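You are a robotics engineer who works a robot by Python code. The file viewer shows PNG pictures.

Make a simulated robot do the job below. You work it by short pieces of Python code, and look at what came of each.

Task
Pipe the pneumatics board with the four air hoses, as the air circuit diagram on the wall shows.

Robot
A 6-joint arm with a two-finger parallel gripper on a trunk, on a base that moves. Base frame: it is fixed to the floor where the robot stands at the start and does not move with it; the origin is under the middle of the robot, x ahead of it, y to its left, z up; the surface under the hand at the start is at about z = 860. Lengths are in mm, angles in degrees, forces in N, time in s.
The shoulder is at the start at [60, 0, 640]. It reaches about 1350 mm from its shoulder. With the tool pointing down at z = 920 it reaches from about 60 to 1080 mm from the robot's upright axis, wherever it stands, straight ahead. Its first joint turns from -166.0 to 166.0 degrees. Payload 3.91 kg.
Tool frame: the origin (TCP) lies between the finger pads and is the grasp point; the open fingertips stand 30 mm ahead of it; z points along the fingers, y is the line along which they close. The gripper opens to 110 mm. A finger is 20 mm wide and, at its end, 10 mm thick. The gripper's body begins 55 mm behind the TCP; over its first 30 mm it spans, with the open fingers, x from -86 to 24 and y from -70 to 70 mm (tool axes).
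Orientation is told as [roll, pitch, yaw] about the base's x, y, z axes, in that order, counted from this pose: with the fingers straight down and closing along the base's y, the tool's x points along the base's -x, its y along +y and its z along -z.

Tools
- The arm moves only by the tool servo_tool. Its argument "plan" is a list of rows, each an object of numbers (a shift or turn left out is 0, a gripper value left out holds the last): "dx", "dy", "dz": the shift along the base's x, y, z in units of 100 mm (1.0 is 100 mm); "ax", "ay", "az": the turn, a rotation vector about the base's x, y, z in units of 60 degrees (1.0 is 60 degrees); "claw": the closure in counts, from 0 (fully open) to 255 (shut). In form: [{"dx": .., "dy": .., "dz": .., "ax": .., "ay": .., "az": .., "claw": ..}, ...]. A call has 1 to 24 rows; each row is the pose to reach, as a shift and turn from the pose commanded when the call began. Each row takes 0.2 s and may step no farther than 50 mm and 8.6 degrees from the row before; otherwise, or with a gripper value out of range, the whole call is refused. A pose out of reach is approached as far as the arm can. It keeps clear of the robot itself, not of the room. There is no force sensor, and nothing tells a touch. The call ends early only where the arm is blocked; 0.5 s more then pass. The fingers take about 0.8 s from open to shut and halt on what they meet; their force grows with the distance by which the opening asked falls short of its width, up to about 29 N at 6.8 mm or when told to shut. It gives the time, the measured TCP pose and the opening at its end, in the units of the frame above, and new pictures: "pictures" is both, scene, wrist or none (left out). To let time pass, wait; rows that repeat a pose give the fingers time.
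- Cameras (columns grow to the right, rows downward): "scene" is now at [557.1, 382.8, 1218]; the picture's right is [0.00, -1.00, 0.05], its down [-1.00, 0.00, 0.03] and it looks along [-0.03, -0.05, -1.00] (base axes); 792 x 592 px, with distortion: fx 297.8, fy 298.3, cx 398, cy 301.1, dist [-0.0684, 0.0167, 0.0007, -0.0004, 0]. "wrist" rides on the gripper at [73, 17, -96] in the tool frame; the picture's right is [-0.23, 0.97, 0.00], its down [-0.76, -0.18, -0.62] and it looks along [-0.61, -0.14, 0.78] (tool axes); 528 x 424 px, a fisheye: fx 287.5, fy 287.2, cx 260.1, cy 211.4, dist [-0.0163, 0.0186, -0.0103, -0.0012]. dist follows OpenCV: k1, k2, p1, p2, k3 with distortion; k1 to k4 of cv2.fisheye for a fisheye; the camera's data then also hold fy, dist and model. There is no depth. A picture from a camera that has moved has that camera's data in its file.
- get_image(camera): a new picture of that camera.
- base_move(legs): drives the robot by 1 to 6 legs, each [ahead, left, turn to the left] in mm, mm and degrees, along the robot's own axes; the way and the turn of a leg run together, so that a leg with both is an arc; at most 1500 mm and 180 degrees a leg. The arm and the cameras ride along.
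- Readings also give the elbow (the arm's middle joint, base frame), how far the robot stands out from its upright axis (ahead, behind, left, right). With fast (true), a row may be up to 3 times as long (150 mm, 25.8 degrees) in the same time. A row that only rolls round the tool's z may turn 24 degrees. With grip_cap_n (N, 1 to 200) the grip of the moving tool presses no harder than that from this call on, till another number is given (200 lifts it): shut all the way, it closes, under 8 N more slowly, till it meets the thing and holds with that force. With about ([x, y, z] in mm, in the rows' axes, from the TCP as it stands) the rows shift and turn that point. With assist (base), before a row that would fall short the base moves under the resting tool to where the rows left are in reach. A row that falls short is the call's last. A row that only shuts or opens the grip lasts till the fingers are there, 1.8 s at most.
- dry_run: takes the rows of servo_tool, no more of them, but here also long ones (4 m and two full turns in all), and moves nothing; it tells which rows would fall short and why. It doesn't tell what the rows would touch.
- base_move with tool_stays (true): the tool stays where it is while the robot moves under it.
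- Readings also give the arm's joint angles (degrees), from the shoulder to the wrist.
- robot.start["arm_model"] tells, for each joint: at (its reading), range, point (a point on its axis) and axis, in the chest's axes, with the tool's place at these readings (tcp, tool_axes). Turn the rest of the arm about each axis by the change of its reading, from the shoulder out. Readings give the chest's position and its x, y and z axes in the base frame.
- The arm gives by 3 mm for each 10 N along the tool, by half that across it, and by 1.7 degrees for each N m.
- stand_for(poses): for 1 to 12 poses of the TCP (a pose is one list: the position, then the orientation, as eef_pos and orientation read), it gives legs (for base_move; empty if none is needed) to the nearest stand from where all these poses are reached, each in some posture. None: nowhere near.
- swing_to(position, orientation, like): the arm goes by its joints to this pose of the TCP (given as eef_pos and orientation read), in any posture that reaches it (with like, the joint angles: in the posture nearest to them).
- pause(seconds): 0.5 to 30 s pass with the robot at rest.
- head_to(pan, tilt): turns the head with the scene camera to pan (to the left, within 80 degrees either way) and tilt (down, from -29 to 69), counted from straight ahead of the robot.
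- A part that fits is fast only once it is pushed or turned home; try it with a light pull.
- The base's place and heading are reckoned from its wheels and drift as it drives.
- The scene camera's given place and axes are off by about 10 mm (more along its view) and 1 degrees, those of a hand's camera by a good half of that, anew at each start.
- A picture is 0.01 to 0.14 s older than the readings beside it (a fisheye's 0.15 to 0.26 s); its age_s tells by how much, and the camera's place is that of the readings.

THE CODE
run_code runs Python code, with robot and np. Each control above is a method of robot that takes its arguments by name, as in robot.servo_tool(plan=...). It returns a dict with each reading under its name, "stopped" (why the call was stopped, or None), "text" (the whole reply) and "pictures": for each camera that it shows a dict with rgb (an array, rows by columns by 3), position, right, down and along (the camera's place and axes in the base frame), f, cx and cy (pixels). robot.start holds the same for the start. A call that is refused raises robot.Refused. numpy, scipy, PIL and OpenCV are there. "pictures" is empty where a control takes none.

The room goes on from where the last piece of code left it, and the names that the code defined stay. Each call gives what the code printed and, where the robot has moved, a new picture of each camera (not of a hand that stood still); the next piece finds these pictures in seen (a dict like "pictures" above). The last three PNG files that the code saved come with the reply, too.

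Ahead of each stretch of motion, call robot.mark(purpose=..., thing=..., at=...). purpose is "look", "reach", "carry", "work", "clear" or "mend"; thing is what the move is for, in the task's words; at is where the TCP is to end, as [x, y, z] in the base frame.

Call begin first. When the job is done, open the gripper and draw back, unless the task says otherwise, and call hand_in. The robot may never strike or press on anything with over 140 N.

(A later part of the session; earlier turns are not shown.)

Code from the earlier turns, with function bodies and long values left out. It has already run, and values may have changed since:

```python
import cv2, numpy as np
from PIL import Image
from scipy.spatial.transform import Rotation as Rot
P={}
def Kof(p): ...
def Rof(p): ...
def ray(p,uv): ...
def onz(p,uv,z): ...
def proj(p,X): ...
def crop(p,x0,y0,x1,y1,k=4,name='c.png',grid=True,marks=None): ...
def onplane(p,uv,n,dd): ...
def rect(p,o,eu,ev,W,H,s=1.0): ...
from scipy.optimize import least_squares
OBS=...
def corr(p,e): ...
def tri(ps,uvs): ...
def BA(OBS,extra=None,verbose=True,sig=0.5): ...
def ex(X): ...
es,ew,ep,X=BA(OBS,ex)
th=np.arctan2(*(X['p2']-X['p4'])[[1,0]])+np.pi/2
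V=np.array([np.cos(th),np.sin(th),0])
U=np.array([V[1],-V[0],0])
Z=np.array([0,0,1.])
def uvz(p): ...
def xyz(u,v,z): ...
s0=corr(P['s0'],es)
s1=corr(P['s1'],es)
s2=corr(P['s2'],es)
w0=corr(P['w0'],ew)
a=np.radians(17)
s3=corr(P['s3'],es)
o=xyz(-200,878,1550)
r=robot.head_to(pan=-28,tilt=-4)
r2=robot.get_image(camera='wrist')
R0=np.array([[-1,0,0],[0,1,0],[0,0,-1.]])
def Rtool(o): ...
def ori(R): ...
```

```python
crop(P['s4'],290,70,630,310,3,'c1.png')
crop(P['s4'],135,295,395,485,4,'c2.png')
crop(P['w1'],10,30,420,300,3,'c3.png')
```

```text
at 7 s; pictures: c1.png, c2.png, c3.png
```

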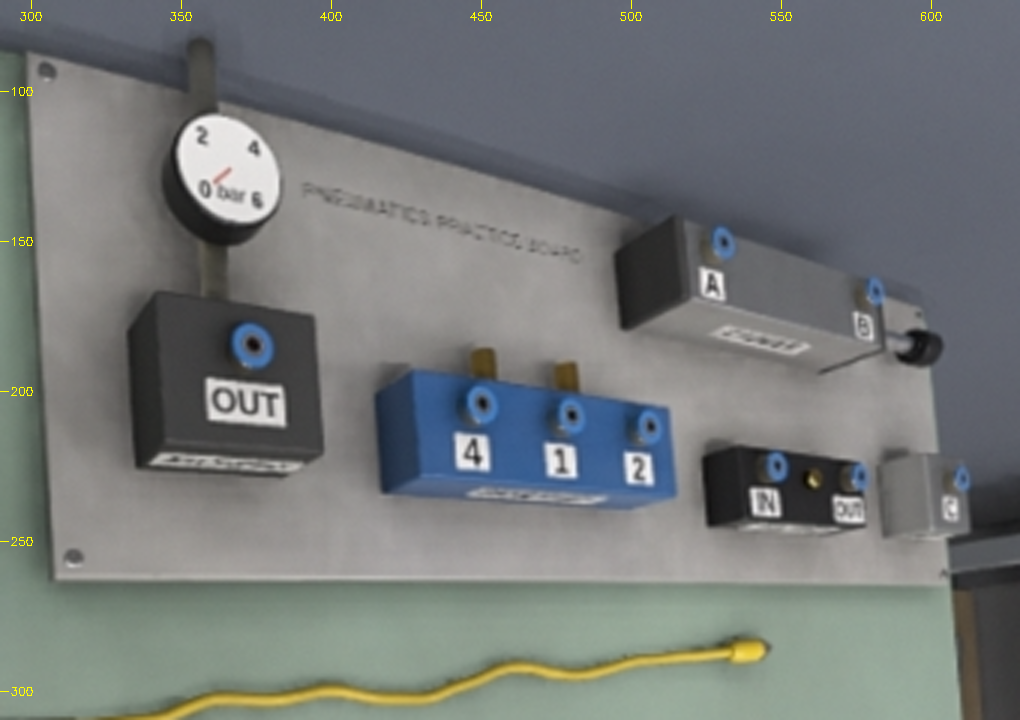

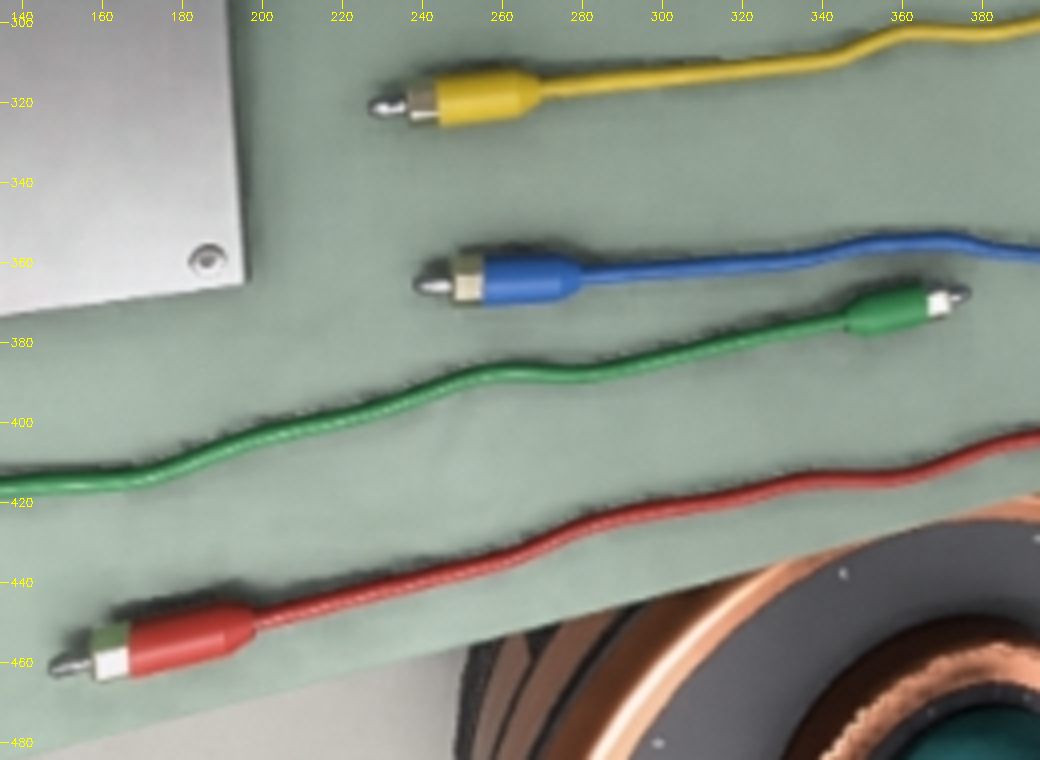

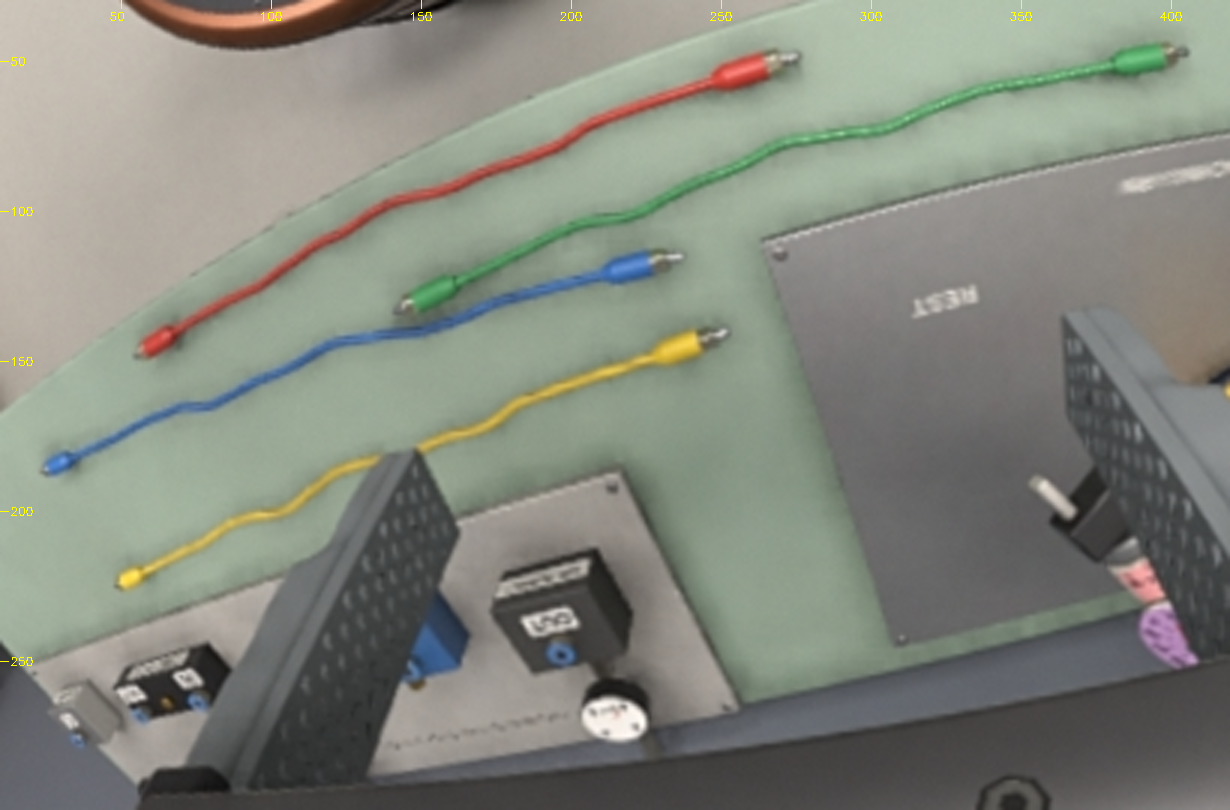

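```python
OBS['s4']=dict(OUT=(374.2,184.5),p4=(450.2,203.8),p1=(480.2,207.8),p2=(506.2,211.2),A=(530.5,150.2),B=(581.5,166.2),IN=(548.5,224.8),fOUT=(576.2,228.2),C=(610.2,228.8),gauge=(365.8,125.8),sBL=(305.2,93.2),sFL=(313.8,255.2),cFL=(307.2,263.2),yL=(226.3,321.5),bL=(238,366),gR=(377.5,367.8),rL=(146.5,461.5),ts=(186.3,359.5))
OBS['w1']=dict(OUT=(196.5,247.8),gauge=(214.5,268.2),sFL=(213.5,191.8),cFL=(216.5,186.2),sBL=(251.8,265.5),ts=(269.5,114.2),yL=(253.2,140.2),bL=(237.2,115.2),gR=(140.8,133.8),rL=(276.5,48.5),rR=(54.5,148.2),IN=(75.8,263.8),fOUT=(56.5,268.2),C=(35.5,276.5))
OBS['s2'].update(B=(269.8,268.2),C=(315.2,333.5)); OBS['s0'].update(rL=(266.1,508.9))
OLD={'s0','s1','s2','w0'}
def drift(p,d):
    q=dict(p); Rz=Rot.from_euler('z',d[2],degrees=True).as_matrix()
    q['position']=Rz@np.array(p['position'],float)+[d[0],d[1],0]
    for k in ['right','down','along']: q[k]=Rz@np.array(p[k],float)
    return q
def BA(OBS,extra=None,verbose=True,sig=0.5,camres=None,sp=(.4,.08)):
    names=sorted({n for o in OBS.values() for n in o if sum(n in oo for oo in OBS.values())>=2}); pics=list(OBS); n0=15+6*len(pics)
    X0=np.array([tri([P[k] for k in pics if n in OBS[k]],[OBS[k][n] for k in pics if n in OBS[k]]) for n in names])
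    def un(x): return x[:6],x[6:12],x[15:n0].reshape(-1,6),dict(zip(names,x[n0:].reshape(-1,3))),x[12:15]
    def cam(k,i,es,ew,ep,d):
        q=corr(P[k],(es if k[0]=='s' else ew)+ep[i])
        return drift(q,d) if k in OLD else q
    def f(x):
        es,ew,ep,X,d=un(x); res=[es/np.array([6,6,10,.7,.7,.7]),ew/np.array([3.5,3.5,6,.4,.4,.4]),(ep/np.repeat(sp,3)).ravel(),d/np.array([5,5,.5])]
        for i,k in enumerate(pics):
            ns=[n for n in OBS[k] if n in X]
            if ns: res.append(((proj(cam(k,i,es,ew,ep,d),[X[n] for n in ns]).reshape(-1,2)-np.array([OBS[k][n] for n in ns]))/sig).ravel())
        if extra: res.append(np.array(extra(X),float))
        if camres: res.append(np.array(camres(es,ew),float))
        return np.concatenate(res)
    s=least_squares(f,np.r_[np.zeros(n0),X0.ravel()],loss='soft_l1',f_scale=2.0,x_scale='jac')
    es,ew,ep,X,d=un(s.x); S=un(np.sqrt(np.diag(np.linalg.inv(s.jac.T@s.jac))))
    if verbose:
        print('cost',s.cost,'n',len(s.fun)-len(s.x)); print('es',es,S[0]); print('ew',ew,S[1]); print('drift',d)
        for n in names: print(n,uvz(X[n]),S[3][n])
        for i,k in enumerate(pics):
            ns=[n for n in OBS[k] if n in X]
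            if ns:
                e=np.linalg.norm(proj(cam(k,i,es,ew,ep,d),[X[n] for n in ns]).reshape(-1,2)-np.array([OBS[k][n] for n in ns]),axis=1); print(k,'rms %.2f'%np.sqrt((e**2).mean()),'worst',ns[e.argmax()],'%.2f'%e.max(),ep[i])
    return es,ew,dict(zip(pics,ep)),X
def ex(X):
    zs=np.array([X[n][2] for n in ['yR','yL','bL','gR','rR','rL']])
    return list((zs-zs.mean())/1.0)+[(zs.mean()-867)/8,(X['p1'][2]-X['p4'][2])/.3,(X['p1'][2]-X['p2'][2])/.3,(X['IN'][2]-X['fOUT'][2])/.3,(X['sBL'][2]-X['sFL'][2])/.5,(X['A'][2]-X['B'][2])/.3]
es,ew,ep,X=BA(OBS,ex)
# wrist camera in the tool frame (as given)
Rc=np.array([[-0.2267,0.974,0.0],[-0.7612,-0.1772,-0.6238],[-0.6076,-0.1412,0.7816]])
WT=dict(P['w0']); WT.update(position=np.array([73,17,-96.]),right=Rc[0],down=Rc[1],along=Rc[2])
FT=[(10,-55,30),(-10,-55,30),(10,55,30),(-10,55,30)]
print(proj(WT,FT)); print(proj(corr(WT,ew),FT))
a=crop(P['w1'],100,160,190,250,6,None,marks=proj(WT,FT)); b=crop(P['w1'],340,115,430,205,6,None,marks=proj(WT,FT))
Image.fromarray(np.hstack([a,b])).save('c1.png')
```

```text
cost 18.71144376552736 n 107
es [-1.04 -0.47  3.65 -0.92  0.25 -0.25] [0.92 1.9  1.68 0.13 0.14 0.08]
ew [ 3.58  1.18 -0.26  0.21 -0.15  0.01] [1.38 2.25 2.01 0.21 0.16 0.14]
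drift [ 0.88 -0.67  0.23]
A [143.2  833.02 924.96] [6.25 4.92 5.57]
B [293.96 833.71 924.98] [7.11 6.93 5.57]
C [406.23 723.57 914.09] [6.78 9.1  6.08]
IN [200.68 717.54 906.14] [5.24 6.05 5.71]
OUT [-143.75  735.83  920.4 ] [3.8  1.97 5.35]
bL [-294.79  540.8   866.58] [2.2  1.5  5.95]
cFL [-213.21  651.75  867.88] [2.8  1.73 5.96]
fOUT [289.45 717.85 906.14] [5.7  7.2  5.71]
gR [-131.32  512.96  866.28] [2.35 3.07 5.95]
gauge [-144.    812.79  909.51] [4.7  1.76 5.63]
knob [244.66 714.55 902.19] [5.57 7.01 6.19]
p1 [ 27.68 726.69 914.36] [4.37 3.88 5.44]
p2 [ 83.09 727.03 914.34] [4.64 4.55 5.44]
p4 [-27.99 726.53 914.37] [4.15 3.27 5.44]
rL [-381.95  460.05  866.33] [2.52 1.4  5.97]
rR [ 61.47 460.26 866.6 ] [2.6  5.57 5.97]
sBL [-206.55  865.41  870.35] [4.98 1.47 5.97]
sFL [-205.99  660.43  870.22] [2.89 1.75 5.95]
ts [-342.18  554.    868.1 ] [2.17 1.35 5.99]
yL [-303.49  589.46  866.08] [2.28 1.39 5.95]
yR [239.22 611.74 866.39] [4.3  6.97 6.  ]
s0 rms 0.25 worst gauge 0.59 [ 0.04 -0.    0.09 -0.01 -0.02 -0.04]
s2 rms 0.10 worst yR 0.16 [ 0.02  0.04  0.01 -0.01  0.01 -0.01]
w0 rms 0.46 worst cFL 0.92 [ 0.09  0.09  0.03 -0.03  0.02  0.01]
s1 rms 0.40 worst gauge 0.60 [-0.04  0.04 -0.06 -0.01  0.01  0.02]
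s4 rms 0.28 worst cFL 0.60 [-0.02 -0.08 -0.03  0.02  0.    0.02]
w1 rms 0.37 worst sBL 0.65 [-0.05 -0.07 -0.03  0.04 -0.02 -0.01]
[[156.31 178.21]
 [170.51 206.76]
 [364.36 135.49]
 [365.75 169.51]]
[[151.29 177.33]
 [165.61 205.78]
 [358.02 133.86]
 [360.01 168.12]]
at 7 s; pictures: c1.png
```

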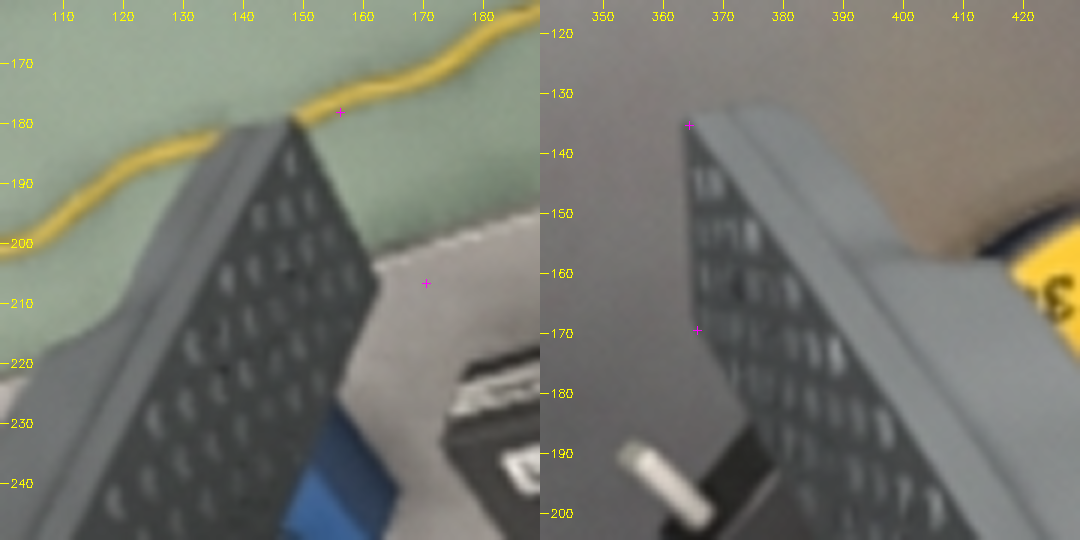

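```python
am=robot.start['arm_model']; JI=[0,1,3,4,5,6]
def fk(q,chest=None):
    cp,ca=chest or CH
    R=np.eye(3); t=np.zeros(3)
    for j,a in zip(JI,q):
        ax=np.array(am['axis'][j]); ax=ax/np.linalg.norm(ax); pt=np.array(am['point'][j])
        Rj=Rot.from_rotvec(ax*np.radians(a-am['at'][j])).as_matrix()
        t=R@(pt-Rj@pt)+t; R=R@Rj
    p=R@np.array(am['tcp'])+t; Rt=R@np.array(am['tool_axes']).T
    return cp+ca@p, Rot.from_matrix(ca@Rt).as_matrix()
CH=(np.array(r['chest position']),np.array(r['chest axes']).T)
def Q(r): return np.array(r['joint angles'])[JI]
def ik(p,R,q0):
    def f(q):
        pp,RR=fk(q); return np.r_[pp-p,200*Rot.from_matrix(RR@R.T).as_rotvec(),1e-3*(q-q0)]
    return least_squares(f,q0).x
print(fk(Q(r))[0],ori(fk(Q(r))[1]),r['eef_pos'],P['s4']['position'],uvz(P['s4']['position']))
AL=np.radians(35); GP=np.array([-4.8,0,26.3])
def hd(a): return np.cos(np.radians(a))*U+np.sin(np.radians(a))*V   # heading in the bench frame, 0=right, 90=wall
def Rgrasp(a,al=AL):
    t=hd(a); z=t*np.sin(al)-Z*np.cos(al); x=t*np.cos(al)+Z*np.sin(al); return np.c_[x,np.cross(z,x),z]
def Rins(a=90,al=AL):
    h=hd(a); b=np.pi/2-al; z=h*np.sin(b)-Z*np.cos(b); x=-h*np.cos(b)-Z*np.sin(b); return np.c_[x,np.cross(z,x),z]
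q0=Q(r)
for n,(g,a) in dict(yR=((211,611,867),2),gR=((-160,513,867),0),bR=((198,495,867),-8),rR=((33,460,867),0),yL=((-50,615,867),190),bL=((-265,541,867),180),gL=((0,560,867),210)).items():
    R=Rgrasp(a); qq=np.array([0,0,90,0,90,0.]); qq[5]=-90 if abs(a)<90 else 90
    print(n,ik(xyz(*g)-R@GP,R,qq))
for n in ['B','A','IN','fOUT','p2','p1','p4','OUT']:
    for a in [90,70,110]:
        R=Rins(a); print(n,a,[ik(X[n]+Z*h-R@GP,R,np.array([0,0,100,0,30,0.])).round(0) for h in (20,80)])
```

```text
[ 315.39  501.1  1195.35] [ 0.   -0.   16.94] [317.4, 502.6, 1193.8] [ 443.8  490.6 1232.2] [-291.09  594.07 1232.2 ]
yR [  3.24  -1.46 114.81 -38.41  65.38 -83.94]
gR [-37.79  -2.61 116.01 -28.79  87.77 -50.4 ]
bR [  3.41 -10.65 123.71 -37.3   71.16 -76.46]
rR [-18.96 -15.27 127.55 -34.44  79.58 -65.84]
yL [  2.26   1.35 111.76  33.78  80.42  63.08]
bL [-21.2   -6.33 119.73  38.68  61.72  88.97]
gL [  5.86   0.65 112.54  25.79  91.22  44.21]
B 90 [array([ 22.,   7., 103.,  52.,  27., -65.]), array([ 22.,   6.,  98.,  44.,  31., -56.])]
B 70 [array([ 16.,   6., 105.,   2.,  14.,  -2.]), array([ 16.,   4., 100.,   1.,  20.,  -2.])]
B 110 [array([ 26.,  11.,  98.,  60.,  47., -85.]), array([ 26.,  10.,  93.,  55.,  51., -78.])]
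A 90 [array([  9.,   2., 109.,  38.,  18., -44.]), array([  9.,   1., 104.,  29.,  23., -35.])]
A 70 [array([  2.,   2., 109., -37.,  18.,  43.]), array([  2.,   1., 104., -28.,  23.,  34.])]
A 110 [array([ 14.,   5., 106.,  59.,  37., -78.]), array([ 14.,   4., 101.,  53.,  40., -70.])]
IN 90 [array([ 18.,  -6., 120.,  55.,  23., -67.]), array([ 18.,  -8., 115.,  45.,  27., -55.])]
IN 70 [array([ 10.,  -7., 121., -19.,  12.,  22.]), array([ 10.,  -9., 116., -13.,  18.,  15.])]
IN 110 [array([ 24.,  -2., 116.,  64.,  43., -89.]), array([ 24.,  -4., 111.,  58.,  47., -81.])]
fOUT 90 [array([ 27.,  -2., 116.,  60.,  29., -76.]), array([ 27.,  -4., 111.,  52.,  33., -66.])]
fOUT 70 [array([ 20.,  -4., 118.,  19.,  12., -21.]), array([ 20.,  -6., 113.,  12.,  18., -14.])]
fOUT 110 [array([ 31.,   2., 111.,  63.,  50., -93.]), array([ 31.,   1., 106.,  59.,  53., -85.])]
p2 90 [array([  5.,  -8., 121.,  32.,  15., -36.]), array([  5., -10., 116.,  22.,  21., -26.])]
p2 70 [array([ -3.,  -8., 121., -49.,  20.,  58.]), array([ -3.,  -9., 116., -38.,  25.,  46.])]
p2 110 [array([ 12.,  -6., 119.,  61.,  34., -79.]), array([ 12.,  -7., 114.,  53.,  37., -70.])]
p1 90 [array([ -2.,  -9., 122.,  10.,  12., -12.]), array([ -2., -11., 117.,   7.,  19.,  -8.])]
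p1 70 [array([-10.,  -8., 121., -55.,  25.,  68.]), array([-10.,  -9., 116., -45.,  29.,  57.])]
p1 110 [array([  5.,  -7., 120.,  59.,  29., -74.]), array([  5.,  -9., 115.,  50.,  33., -63.])]
p4 90 [array([ -9.,  -9., 122., -15.,  13.,  17.]), array([ -9., -11., 117., -10.,  19.,  12.])]
p4 70 [array([-16.,  -7., 120., -59.,  30.,  75.]), array([-16.,  -9., 115., -50.,  34.,  65.])]
p4 110 [array([ -1.,  -8., 121.,  54.,  24., -66.]), array([ -1.,  -9., 116.,  44.,  28., -55.])]
OUT 90 [array([-22.,  -6., 119., -46.,  20.,  54.]), array([-22.,  -8., 113., -35.,  25.,  43.])]
OUT 70 [array([-28.,  -3., 115., -62.,  40.,  83.]), array([-28.,  -4., 110., -55.,  43.,  75.])]
OUT 110 [array([-14.,  -7., 119.,  34.,  16., -39.]), array([-14.,  -8., 114.,  24.,  21., -29.])]
at 7 s; pictures: none, as the robot has not moved
```

```python
from scipy.spatial.transform import Slerp
from scipy.interpolate import PchipInterpolator
CMD=dict(p=np.array(r['eef_pos'],float),R=Rtool(r['orientation']),c=0); LOG=[]; RD={}; last=r
def claw(mm): return float(np.clip(255*(1-mm/110),0,255))
def path(wps,vs=45.,vr=7.8,nmin=2):
    # wps: list of (pos,R,claw or None); smooth through them with eased ends
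    ps=[CMD['p']]+[np.array(w[0],float) for w in wps]; Rs=[CMD['R']]+[w[1] for w in wps]; cs=[CMD['c']]
    for w in wps: cs.append(cs[-1] if len(w)<3 or w[2] is None else w[2])
    rv=Rot.from_matrix(np.array(Rs))
    L=[max(np.linalg.norm(ps[i+1]-ps[i])/vs,np.degrees((rv[i+1]*rv[i].inv()).magnitude())/vr,.05) for i in range(len(wps))]
    s=np.r_[0,np.cumsum(L)]; fp=PchipInterpolator(s,np.array(ps)); sl=Slerp(s,rv)
    n=max(nmin,int(np.ceil(s[-1]))+1)
    while True:
        w=np.minimum(1,np.minimum(np.arange(n)+.8,np.arange(n)[::-1]+.6)/2.0); t=np.clip(np.cumsum(w)/w.sum()*s[-1],0,s[-1])
        pp=fp(t); RR=sl(t).as_matrix(); al=Rot.from_matrix(np.concatenate([[CMD['R']],RR]))
        dp=np.linalg.norm(np.diff(np.vstack([CMD['p'],pp]),axis=0),axis=1).max(); da=np.degrees((al[1:]*al[:-1].inv()).magnitude()).max()
        if dp<=min(49,vs*1.1) and da<=min(8.5,vr*1.09): break
        n+=1
    return list(zip(pp,RR,np.interp(t,s,cs)))
def rows(seq):
    out=[]
    for p,R,c in seq:
        d=(p-CMD['p'])/100; a=np.degrees(Rot.from_matrix(R@CMD['R'].T).as_rotvec())/60
        out.append(dict(dx=float(d[0]),dy=float(d[1]),dz=float(d[2]),ax=float(a[0]),ay=float(a[1]),az=float(a[2]),claw=float(c)))
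    return out
def report(r):
    e=np.array(r['eef_pos'])-CMD['p']; a=np.degrees(Rot.from_matrix(Rtool(r['orientation'])@CMD['R'].T).as_rotvec())
    print('t',r['clock'],'stop',r['stopped'],'tcp uvz',uvz(r['eef_pos']),'err uvz',uvz(e),'rot',uvz(a),'open',r['opening'],'q',Q(r))
def run(seq,**kw):
    global last
    for i in range(0,len(seq),24):
        part=seq[i:i+24]; r=robot.servo_tool(plan=rows(part),**kw); last=r
        CMD.update(p=np.array(part[-1][0]),R=part[-1][1],c=part[-1][2]); LOG.append((dict(CMD),{k:v for k,v in r.items() if k!='pictures'})); report(r)
        if r['stopped']: print(r['text']); break
    return r
def joints(seq):
    q=Q(last); out=[]
    for p,R,c in seq: q=ik(p,R,q); out.append(q)
    out=np.array(out); print('rows',len(seq),'qmin',out.min(0).round(),'qmax',out.max(0).round(),'max step',np.abs(np.diff(out,axis=0)).max(0).round())
    return out
import time
def snap(name,scene=True):
    time.sleep(0.35)
    P['w'+name]=robot.get_image(camera='wrist')['pictures']['wrist']; RD['w'+name]=last
    if scene: P['s'+name]=robot.get_image(camera='scene')['pictures']['scene']
Rg=Rgrasp(2); g=xyz(211,611,867); tg=g-Rg@GP
seq=path([(tg+Z*130,Rg,claw(36))]); joints(seq)
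d=robot.dry_run(plan=rows(seq)); print(d['text'])
```

```text
rows 15 qmin [-43.  -6.  80. -36.  76. -93.] qmax [  3.  -2. 104.  -0. 106.  41.] max step [ 4.  1.  2.  4.  5. 11.]
every row is in reach
at 7 s; pictures: scene, wrist
```

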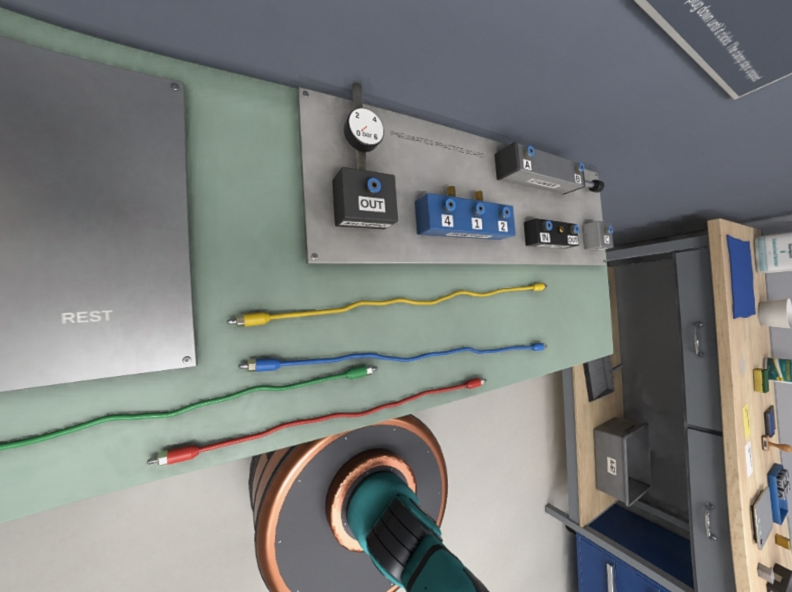

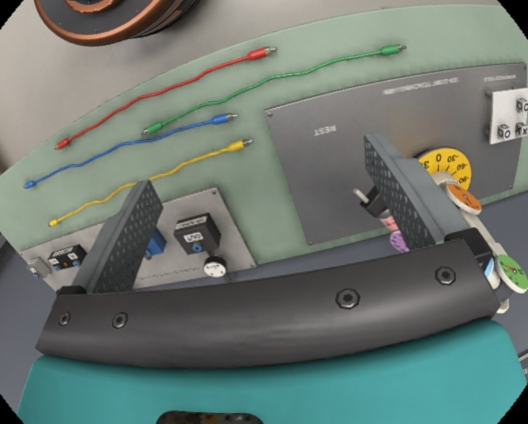

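```python
def slerp(Ra,Rb,f): return Slerp([0,1],Rot.from_matrix([Ra,Rb]))(f).as_matrix()
robot.mark(purpose='reach',thing='yellow air hose, right plug',at=[float(v) for v in tg])
seq=path([(xyz(-200,490,1120),slerp(CMD['R'],Rg,.25),claw(90)),(tg+Z*130,Rg,claw(36))]); joints(seq)
r=run(seq); snap('5')
```

```text
rows 15 qmin [-44.  -9.  81. -36.  76. -93.] qmax [  3.  -3. 104.  -0. 103.  41.] max step [ 4.  2.  4.  4.  5. 11.]
t 11.0 stop None tcp uvz [ 200.31  610.44 1021.5 ] err uvz [ 0.45 -0.17  0.2 ] rot [-0.16 -0.01 -0.08] open 35.9 q [  3.3  -4.3 103.5 -35.5  76.7 -92.9]
at 11 s; pictures: scene, wrist
```

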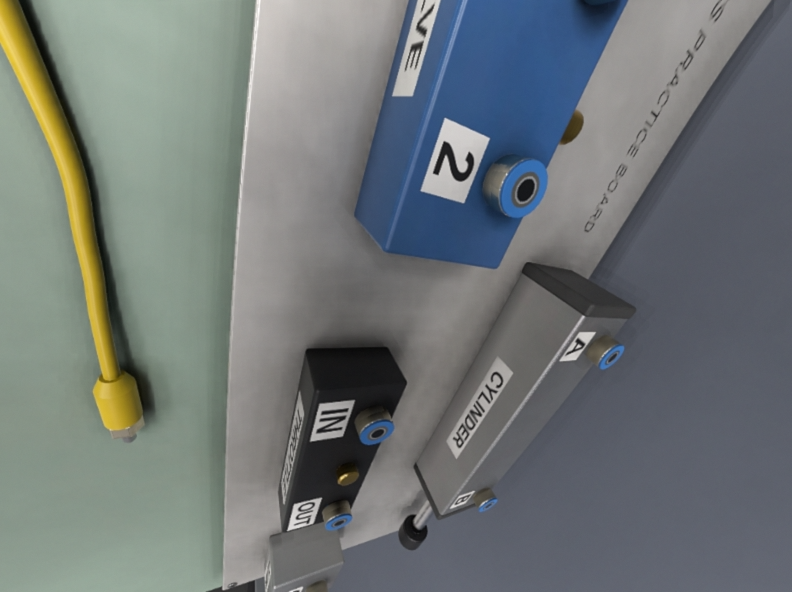

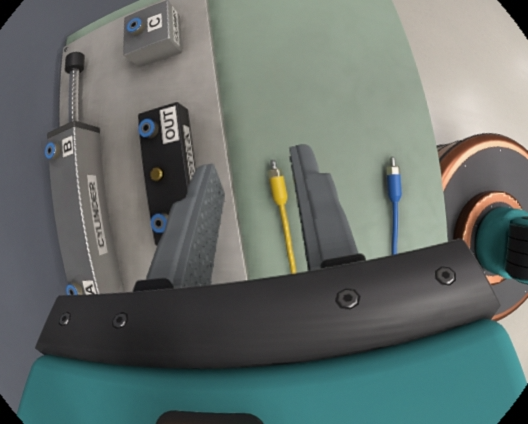

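```python
def intool(p,rr):
    Rt=Rtool(rr['orientation']); return Rt.T@(np.array(p['position'])-rr['eef_pos']), Rt.T@Rof(p)
for k in ['s5','w5']:
    a,b=intool(P[k],r); print(k,a,b.T.round(4).tolist())
print(r['text'])
CH=(np.array(r['chest position']),np.array(r['chest axes']).T)
pf,Rf=fk(Q(r)); print('fk',pf,ori(Rf),Rf.T@(P['w5']['position']-pf))
crop(P['s5'],330,130,650,540,3,'c1.png')
crop(P['w5'],30,0,420,310,3,'c2.png')
crop(P['s5'],80,350,170,460,8,'c3.png')
```

```text
s5 [-116.24  -48.03  -39.69] [[0.0003, -0.8826, -0.4702], [0.9976, -0.0322, 0.0611], [-0.0691, -0.4691, 0.8805]]
w5 [ 73.98  17.25 -95.73] [[-0.2266, 0.974, 0.0007], [-0.7599, -0.1764, -0.6257], [-0.6093, -0.1423, 0.7801]]
clock: 11.0
eef_pos: [641.2, 40.3, 1021.5]
orientation: [0.2, 35.0, 113.8]
opening: 35.9
joint angles: [3.3, -4.3, 0.0, 103.5, -35.5, 76.7, -92.9]
elbow: [59.9, 21.1, 1233.8]
joints allow a turn about the tool's z of: [260.0, -80.0]
robot x, y, heading: [2.5, -1.7, 16.9]
stands out: [683.0, 305.0, 305.0, 305.0]
chest position: [58.9, 16.9, 639.6]
chest axes: [[0.9566, 0.2915, -0.0026], [-0.2915, 0.9566, 0.0001], [0.0025, 0.0006, 1.0]]
head pan, tilt: [-28.0, -3.9]
fk [ 639.14   37.14 1024.71] [ -0.    34.95 113.7 ] [ 70.37  13.75 -94.4 ]
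at 11 s; pictures: c1.png, c2.png, c3.png
```

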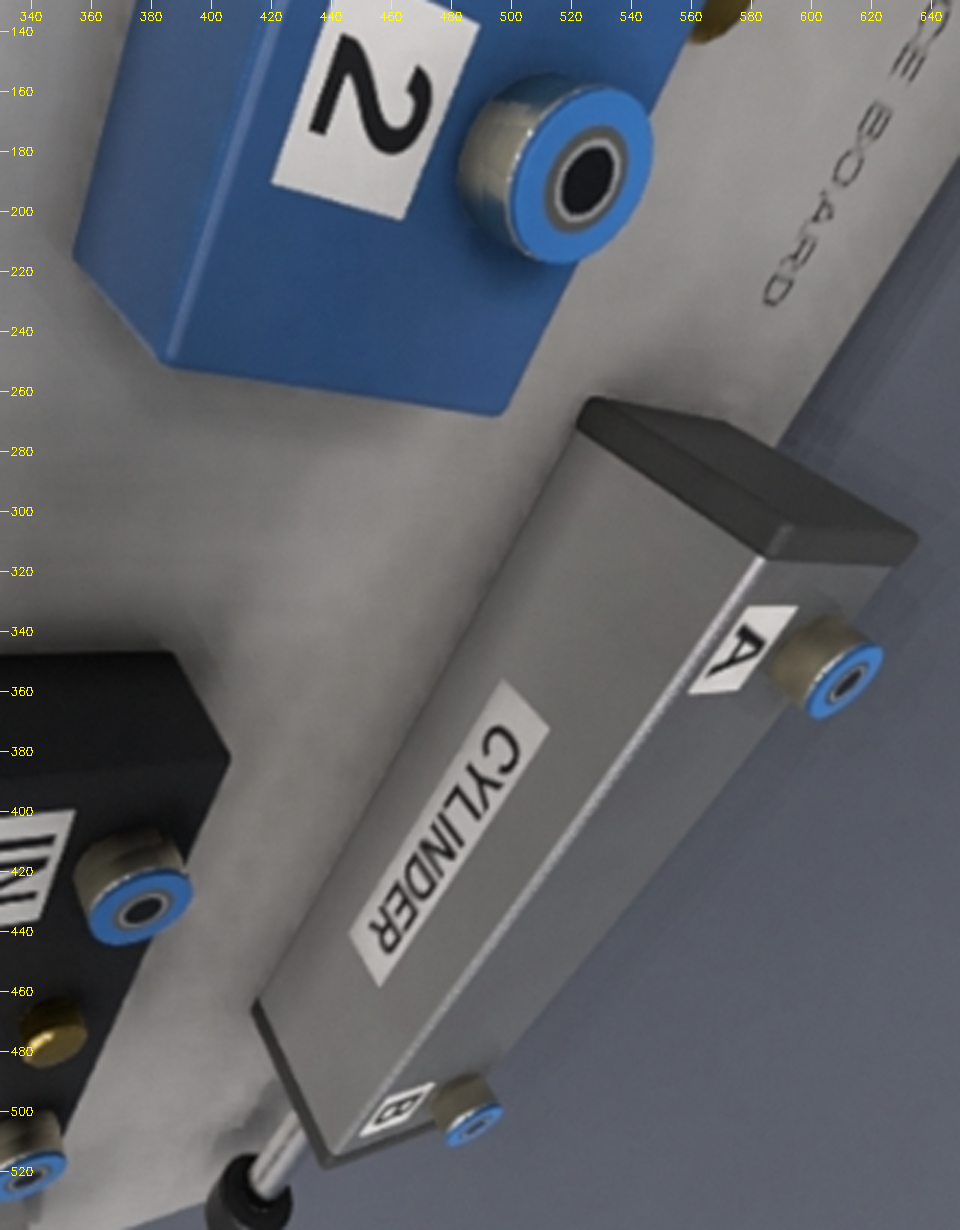

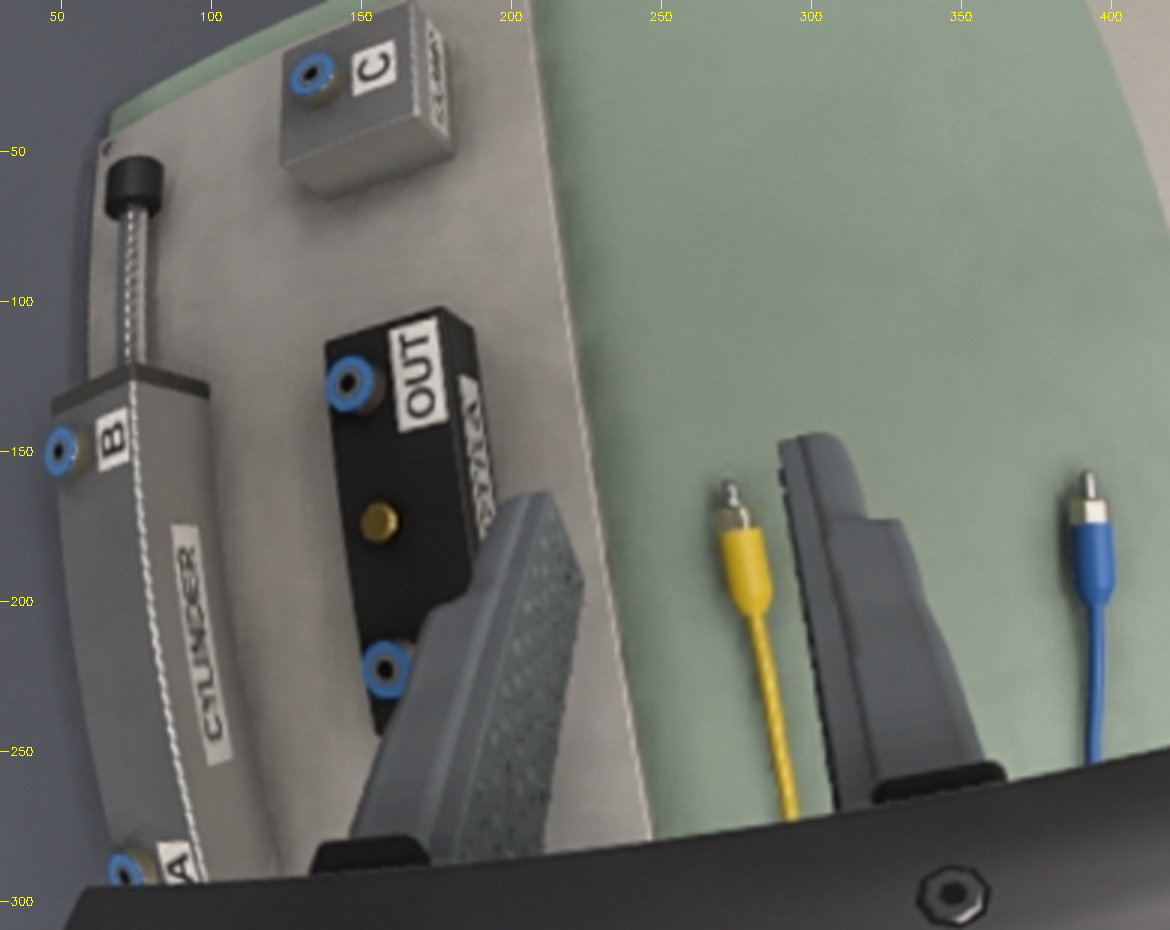

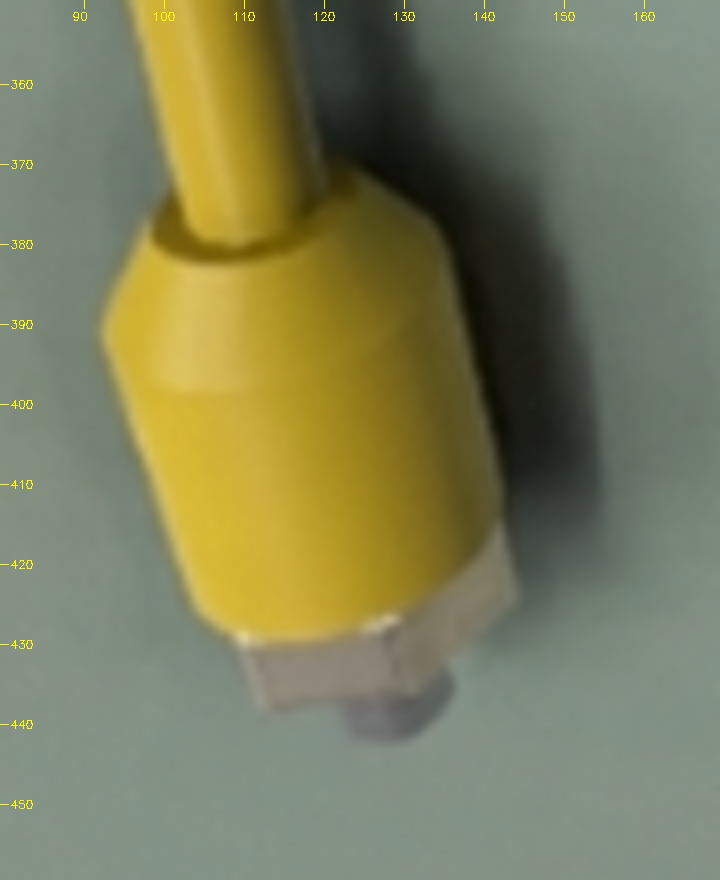

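```python
robot.mark(purpose='look',thing='yellow air hose, right plug',at=[float(v) for v in last['eef_pos']])
r=robot.head_to(pan=0,tilt=38); last=r; print(r['text'])
snap('6')
for k in ['s6','w6']:
    a,b=intool(P[k],r); print(k,a,b.T.round(4).tolist())
```

```text
clock: 12.4
eef_pos: [641.2, 40.3, 1021.4]
orientation: [0.2, 35.0, 113.8]
opening: 35.9
joint angles: [3.3, -4.3, 0.0, 103.5, -35.5, 76.7, -92.9]
elbow: [59.9, 21.1, 1233.8]
robot x, y, heading: [2.4, -1.7, 16.9]
stands out: [679.0, 305.0, 305.0, 305.0]
chest position: [58.9, 16.9, 639.6]
chest axes: [[0.9566, 0.2915, -0.0027], [-0.2915, 0.9566, 0.0002], [0.0026, 0.0006, 1.0]]
head pan, tilt: [-5.5, 29.5]
cut short: leg 1
s6 [-53.99  -9.59 -27.34] [[-0.0001, -0.9954, -0.0956], [0.8703, 0.047, -0.4902], [0.4925, -0.0833, 0.8663]]
w6 [ 74.07  17.16 -95.79] [[-0.2265, 0.974, 0.0004], [-0.7599, -0.1765, -0.6256], [-0.6093, -0.142, 0.7801]]
at 12 s; pictures: scene, wrist
```

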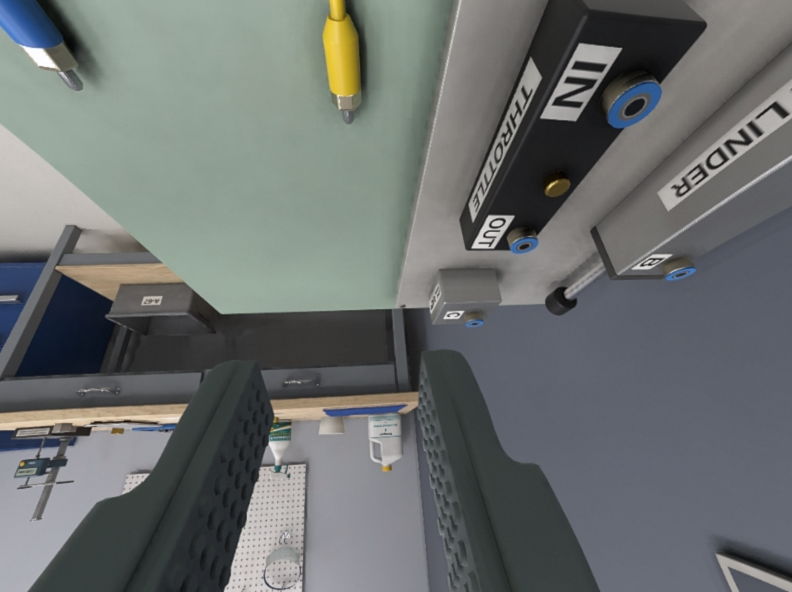

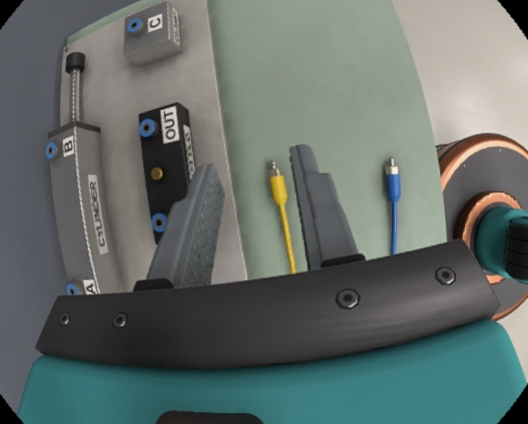

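```python
from scipy import ndimage as ndi
from scipy.optimize import minimize
def sample(p,uv):
    if 'fl' not in p: p['fl']=[ndi.spline_filter(p['rgb'][...,c].astype(float)) for c in range(3)]
    return np.stack([ndi.map_coordinates(f,[uv[:,1],uv[:,0]],order=3,prefilter=False,mode='nearest') for f in p['fl']],-1)
def ring(p,uv0,z,rmax=7.0,arc=None):
    c0=onz(p,uv0,z); rr=np.arange(.6,rmax,.4); aa=np.radians(np.arange(0,360,10.) if arc is None else np.arange(arc[0],arc[1],6.))
    off=(rr[:,None,None]*(np.cos(aa)[None,:,None]*U+np.sin(aa)[None,:,None]*V)).reshape(-1,3)
    def f(d):
        s=sample(p,proj(p,c0+d[0]*U+d[1]*V+off)).reshape(len(rr),len(aa),3)
        return (s-s.mean(1,keepdims=True)).ravel()
    s=least_squares(f,[0,0],loss='soft_l1',f_scale=10,diff_step=None,x_scale=1.,jac='3-point')
    c=c0+s.x[0]*U+s.x[1]*V
    return tuple(proj(p,c).round(2)),float(np.sqrt((s.fun**2).mean()))
OBS['s5']=dict(p2=(525.5,189.7),A=(612.2,356.2),B=(488,504.8),IN=(377.2,432.8),fOUT=(338.5,521.5))
OBS['w5']=dict(B=(49.2,150),fOUT=(145.7,127.3),IN=(157.8,222.7),C=(133,24.3),knob=(155.8,173.8))
OBS['s6']=dict(IN=(635.5,105),fOUT=(525,245),B=(681,274),C=(475,322))
PORTS=['OUT','p4','p1','p2','IN','fOUT','A','B','C']
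P['w6']['x']=0
for k in OBS:
    q=corr(P[k],es if k[0]=='s' else ew)
    for n in OBS[k]:
        if n in PORTS and not (k=='s1' or k=='w1' and n!='OUT'):
            uv,e=ring(q,OBS[k][n],X[n][2],rmax=6.6); d=np.array(uv)-OBS[k][n]; print(k,n,d,'%.1f'%e,end=' | ')
            if np.abs(d).max()<1.5: OBS[k][n]=uv
    print()
crop(P['s6'],300,0,400,140,7,'c1.png')
crop(P['s6'],180,330,560,592,3,'c2.png')
crop(P['w6'],190,130,410,230,5,'c3.png')
```

```text
s0 OUT [0.02 0.24] 3.2 | s0 p4 [0.23 0.23] 2.8 | s0 p1 [-0.07  0.23] 2.7 | s0 p2 [-0.18  0.26] 2.6 | s0 A [-0.09  0.22] 3.3 | s0 IN [-0.01  0.29] 2.8 | s0 fOUT [-0.06  0.1 ] 3.6 | 
s2 p1 [0.73 0.18] 3.2 | s2 p2 [0.3 0.2] 2.9 | s2 A [0.3  0.18] 3.3 | s2 IN [0.24 0.17] 3.8 | s2 fOUT [0.11 0.14] 1.9 | s2 B [0.4  0.02] 3.3 | s2 C [0.09 0.13] 5.1 | 
w0 OUT [0.26 0.25] 2.7 | w0 p4 [-0.13  0.68] 2.6 | w0 p1 [0.01 0.55] 4.5 | w0 p2 [-0.25  0.7 ] 5.3 | w0 IN [-0.24  1.16] 4.3 | 

s4 OUT [-0.24 -0.07] 3.2 | s4 p4 [0.23 0.19] 3.2 | s4 p1 [0.   0.18] 3.9 | s4 p2 [0.28 0.47] 4.2 | s4 A [0.46 0.07] 4.3 | s4 B [0.09 0.44] 3.8 | s4 IN [ 0.24 -0.05] 3.9 | s4 fOUT [0.47 0.05] 4.4 | s4 C [0.48 0.19] 4.6 | 
w1 OUT [0.11 0.19] 4.3 | 
s5 p2 [-0.16  0.23] 5.0 | s5 A [-0.15  1.17] 7.8 | s5 B [0.12 0.4 ] 5.8 | s5 IN [0.1  0.33] 4.4 | s5 fOUT [0.35 1.1 ] 5.5 | 
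w5 B [-0.17  0.01] 2.7 | w5 fOUT [-0.29 -0.03] 2.4 | w5 IN [0.16 0.14] 2.4 | w5 C [ 0.13 -0.17] 4.0 | 
s6 IN [-1.44  2.06] 3.8 | s6 fOUT [-1.05  1.19] 5.7 | s6 B [-0.56  0.2 ] 7.5 | s6 C [-4.56 -0.28] 11.3 |
at 12 s; pictures: c1.png, c2.png, c3.png
```

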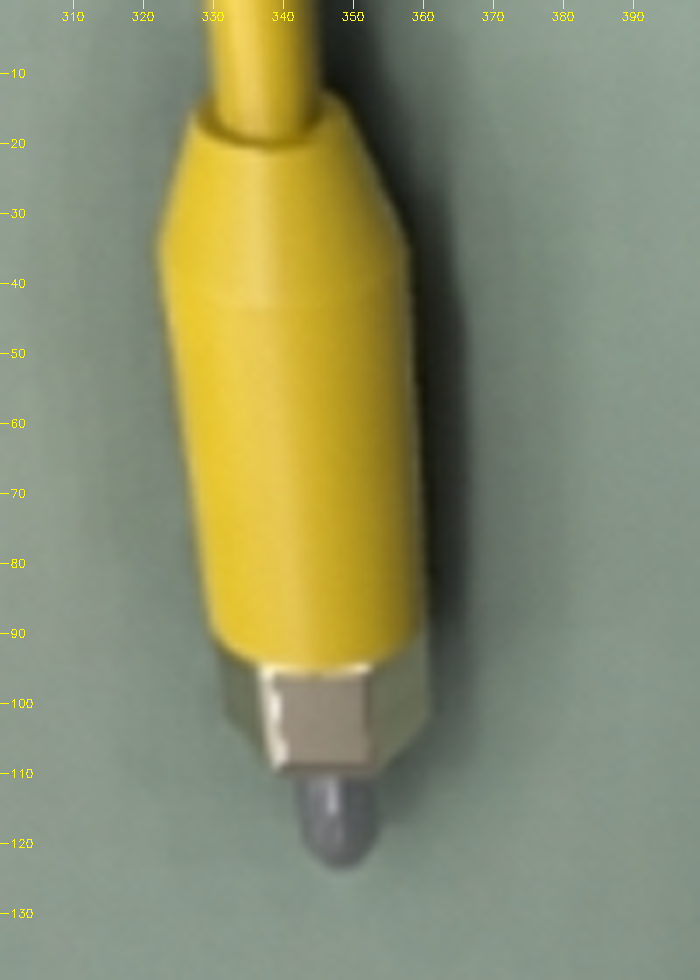

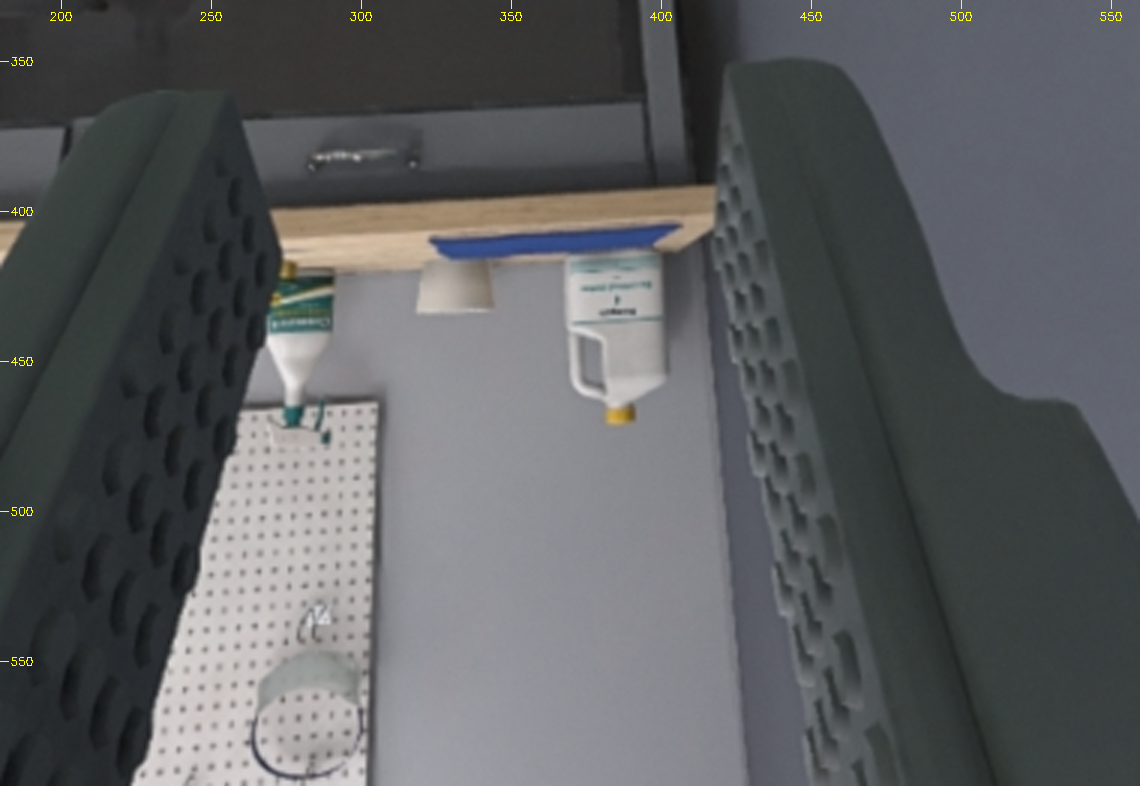

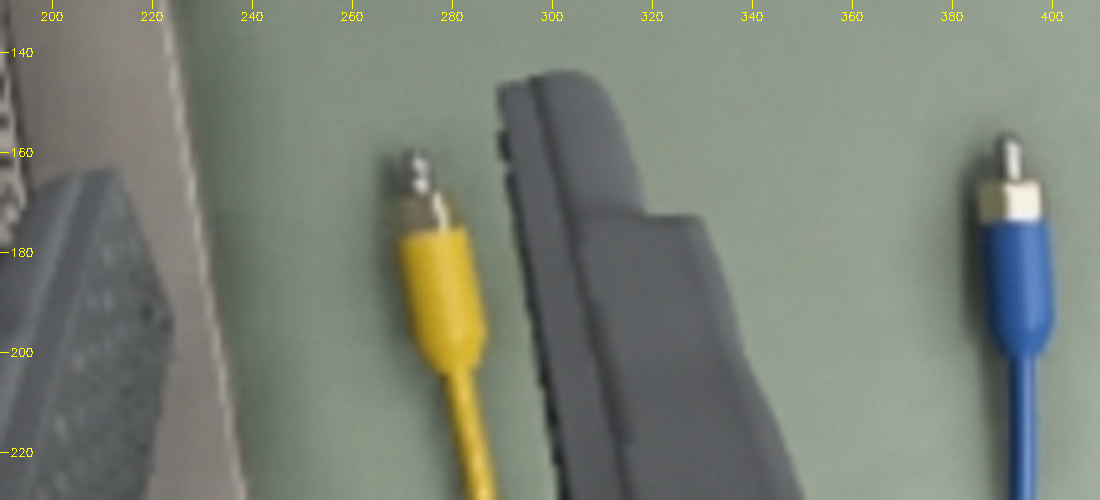

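```python
for a,b in [('s4','w1'),('s5','w5')]:
    print(Rof(P[b]).T@(P[a]['position']-P[b]['position']),np.degrees(Rot.from_matrix(Rof(P[b]).T@Rof(P[a])).as_rotvec()))
OBS['s6']['IN']=(634.06,107.06); OBS['s6'].pop('C')
OBS['s6'].update(yR=(348.2,123.8),yJ=(344.8,89.7),yK=(337.8,15.4))
OBS['w5'].update(yR=(272.1,159.1),yJ=(276.2,175.9),yK=(280.7,204.5))
OBS['s5'].update(yK=(110.3,375.6),yJ=(123,419.5))
for k in ['s0','s2']: OBS[k].pop('yR')
def ex(X):
    zs=np.array([X[n][2] for n in ['yR','yL','bL','gR','rR','rL']])
    return list((zs-zs.mean())/1.0)+[(X['p1'][2]-X['p4'][2])/.3,(X['p1'][2]-X['p2'][2])/.3,(X['IN'][2]-X['fOUT'][2])/.3,(X['sBL'][2]-X['sFL'][2])/.5,(X['A'][2]-X['B'][2])/.3]
es,ew,ep,X=BA(OBS,ex,sig=.35,sp=(.5,.08))
s6=corr(P['s6'],es+ep['s6']); w6=corr(P['w5'],ew+ep['w5'])
Rt=Rtool(last['orientation']); pt=np.array(last['eef_pos'])
for a,b in [((256.2,360.2),None),((273.5,413.5),(288.9,146.7)),((420.8,351.2),(224.3,193.5)),((417.5,406),(212.1,163.1))]:
    if b: 
        x=tri([s6,w6],[a,b]); print(Rt.T@(x-pt),proj(s6,x)-a,proj(w6,x)-b)
print(intool(s6,last)[0],intool(w6,last)[0])
```

```text
[-20.46 119.86 167.57] [-29.65 -42.01 149.39]
[-20.45 120.98 168.91] [-29.57 -42.12 149.43]
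cost 43.83516698144028 n 138
es [-0.7  -0.55  2.63 -0.89  0.34 -0.32] [0.56 0.56 0.6  0.07 0.08 0.07]
ew [ 2.59  0.89  1.87  0.11 -0.18 -0.07] [0.95 1.11 0.88 0.13 0.11 0.1 ]
drift [0.2  0.64 0.22]
A [139.78 831.11 929.28] [0.76 0.53 0.85]
B [289.76 832.03 929.22] [1.02 0.69 0.87]
C [400.1  722.62 919.42] [1.41 1.41 1.48]
IN [196.45 716.68 911.24] [0.7  0.57 0.87]
OUT [-144.27  734.88  923.31] [0.71 0.51 1.2 ]
bL [-293.74  541.18  869.86] [0.69 0.73 1.26]
cFL [-213.    651.37  870.91] [0.63 0.59 1.26]
fOUT [284.5  717.11 911.18] [0.81 0.76 0.89]
gR [-131.57  513.73  869.56] [0.62 0.79 1.25]
gauge [-144.45  811.43  912.22] [0.93 0.51 1.43]
knob [240.3  713.93 907.01] [0.8  0.71 1.02]
p1 [ 25.54 725.68 918.38] [0.57 0.53 0.86]
p2 [ 80.46 725.99 918.4 ] [0.56 0.47 0.83]
p4 [-29.41 725.41 918.39] [0.62 0.53 0.9 ]
rL [-380.07  461.    869.58] [0.84 0.86 1.29]
rR [ 59.65 461.65 870.22] [0.73 1.18 1.33]
sBL [-206.54  863.58  873.36] [1.   0.57 1.28]
sFL [-205.84  660.    873.15] [0.64 0.57 1.22]
ts [-340.75  554.22  871.23] [0.72 0.76 1.37]
yJ [222.25 611.22 868.62] [0.59 0.78 1.03]
yK [194.82 610.09 868.55] [0.57 0.71 1.04]
yL [-302.45  589.44  869.1 ] [0.67 0.7  1.26]
yR [238.48 611.92 869.26] [0.64 0.85 1.12]
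s0 rms 0.28 worst gauge 0.71 [ 0.33  0.13  0.24  0.01 -0.   -0.03]
s2 rms 0.09 worst knob 0.16 [ 0.01 -0.01 -0.08 -0.    0.01 -0.01]
w0 rms 0.47 worst cFL 0.82 [ 0.26  0.43 -0.14 -0.03  0.05  0.05]
s1 rms 0.39 worst gauge 0.71 [-0.11  0.09 -0.06 -0.02  0.    0.02]
s4 rms 0.26 worst bL 0.52 [ 0.1  -0.14  0.69  0.02  0.01  0.01]
w1 rms 0.38 worst sBL 0.68 [ 0.26  0.05 -0.37 -0.   -0.03 -0.06]
s5 rms 0.17 worst yJ 0.37 [-0.06 -0.2  -0.29 -0.01 -0.02  0.  ]
w5 rms 0.34 worst yJ 0.85 [-0.5  -0.47  0.58  0.04 -0.03  0.  ]
s6 rms 0.11 worst yJ 0.15 [-0.28  0.13 -0.4  -0.01  0.   -0.  ]
[11.24 18.17 29.03] [0.09 0.  ] [0.05 0.01]
[ -7.64 -19.72  28.62] [-0.72 -0.12] [-0.31  0.09]
[ 11.38 -19.94  28.48] [0.12 0.02] [ 0.07 -0.02]
[-53.25  -8.83 -25.1 ] [ 71.75  18.86 -94.17]
at 12 s; pictures: none, as the robot has not moved
```

```python
def cam_in(p,pos,R):
    q=dict(p); q.pop('fl',None); q['position']=R.T@(np.array(p['position'])-pos); q['right'],q['down'],q['along']=(R.T@Rof(p)).T; return q
DL=np.array([1.8,-0.85,-0.7]); ptrue=pt+Rt@DL
WT=cam_in(w6,ptrue,Rt); ST=cam_in(s6,ptrue,Rt)
print(proj(WT,[(9.5,-56,29.4),(-9.5,-56,29.4),(9.5,56,29.4),(-9.5,56,29.4)]))
def cam(name,pos=None,R=None):
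    # picture with the calibrated mount; in the tool frame, or in the base frame if a tool pose is given
    T=WT if name[0]=='w' else ST; q=dict(P[name]); 
    if pos is None: pos,R=np.zeros(3),np.eye(3)
    q['position']=pos+R@T['position']; q['right'],q['down'],q['along']=(R@Rof(T)).T; return q
def pose(rr): return np.array(rr['eef_pos'],float),Rtool(rr['orientation'])
AL=np.radians(30); GP=np.array([-4.6,0,26.7])
t=X['yR']-X['yK']; a=np.degrees(np.arctan2(t@V,t@U)); print('heading',a)
G=X['yJ']-10.5*hd(a); G[2]=868.7
Rg=Rgrasp(a,AL); tg=G-Rg@(GP+DL)
robot.mark(purpose='reach',thing='yellow air hose, right plug',at=[float(v) for v in tg])
seq=path([(tg+Z*10,Rg,claw(32))],vs=35); r=run(seq); snap('7')
```

```text
[[148.12 178.82]
 [162.25 206.38]
 [364.09 134.04]
 [365.58 167.48]]
heading 2.403700117196698
t 14.0 stop None tcp uvz [199.36 606.19 904.4 ] err uvz [-1.86 -3.3   1.78] rot [-0.17 -0.01  0.13] open 33.2 q [  5.   -2.6 113.3 -32.3  66.1 -89.6]
at 14 s; pictures: scene, wrist
```

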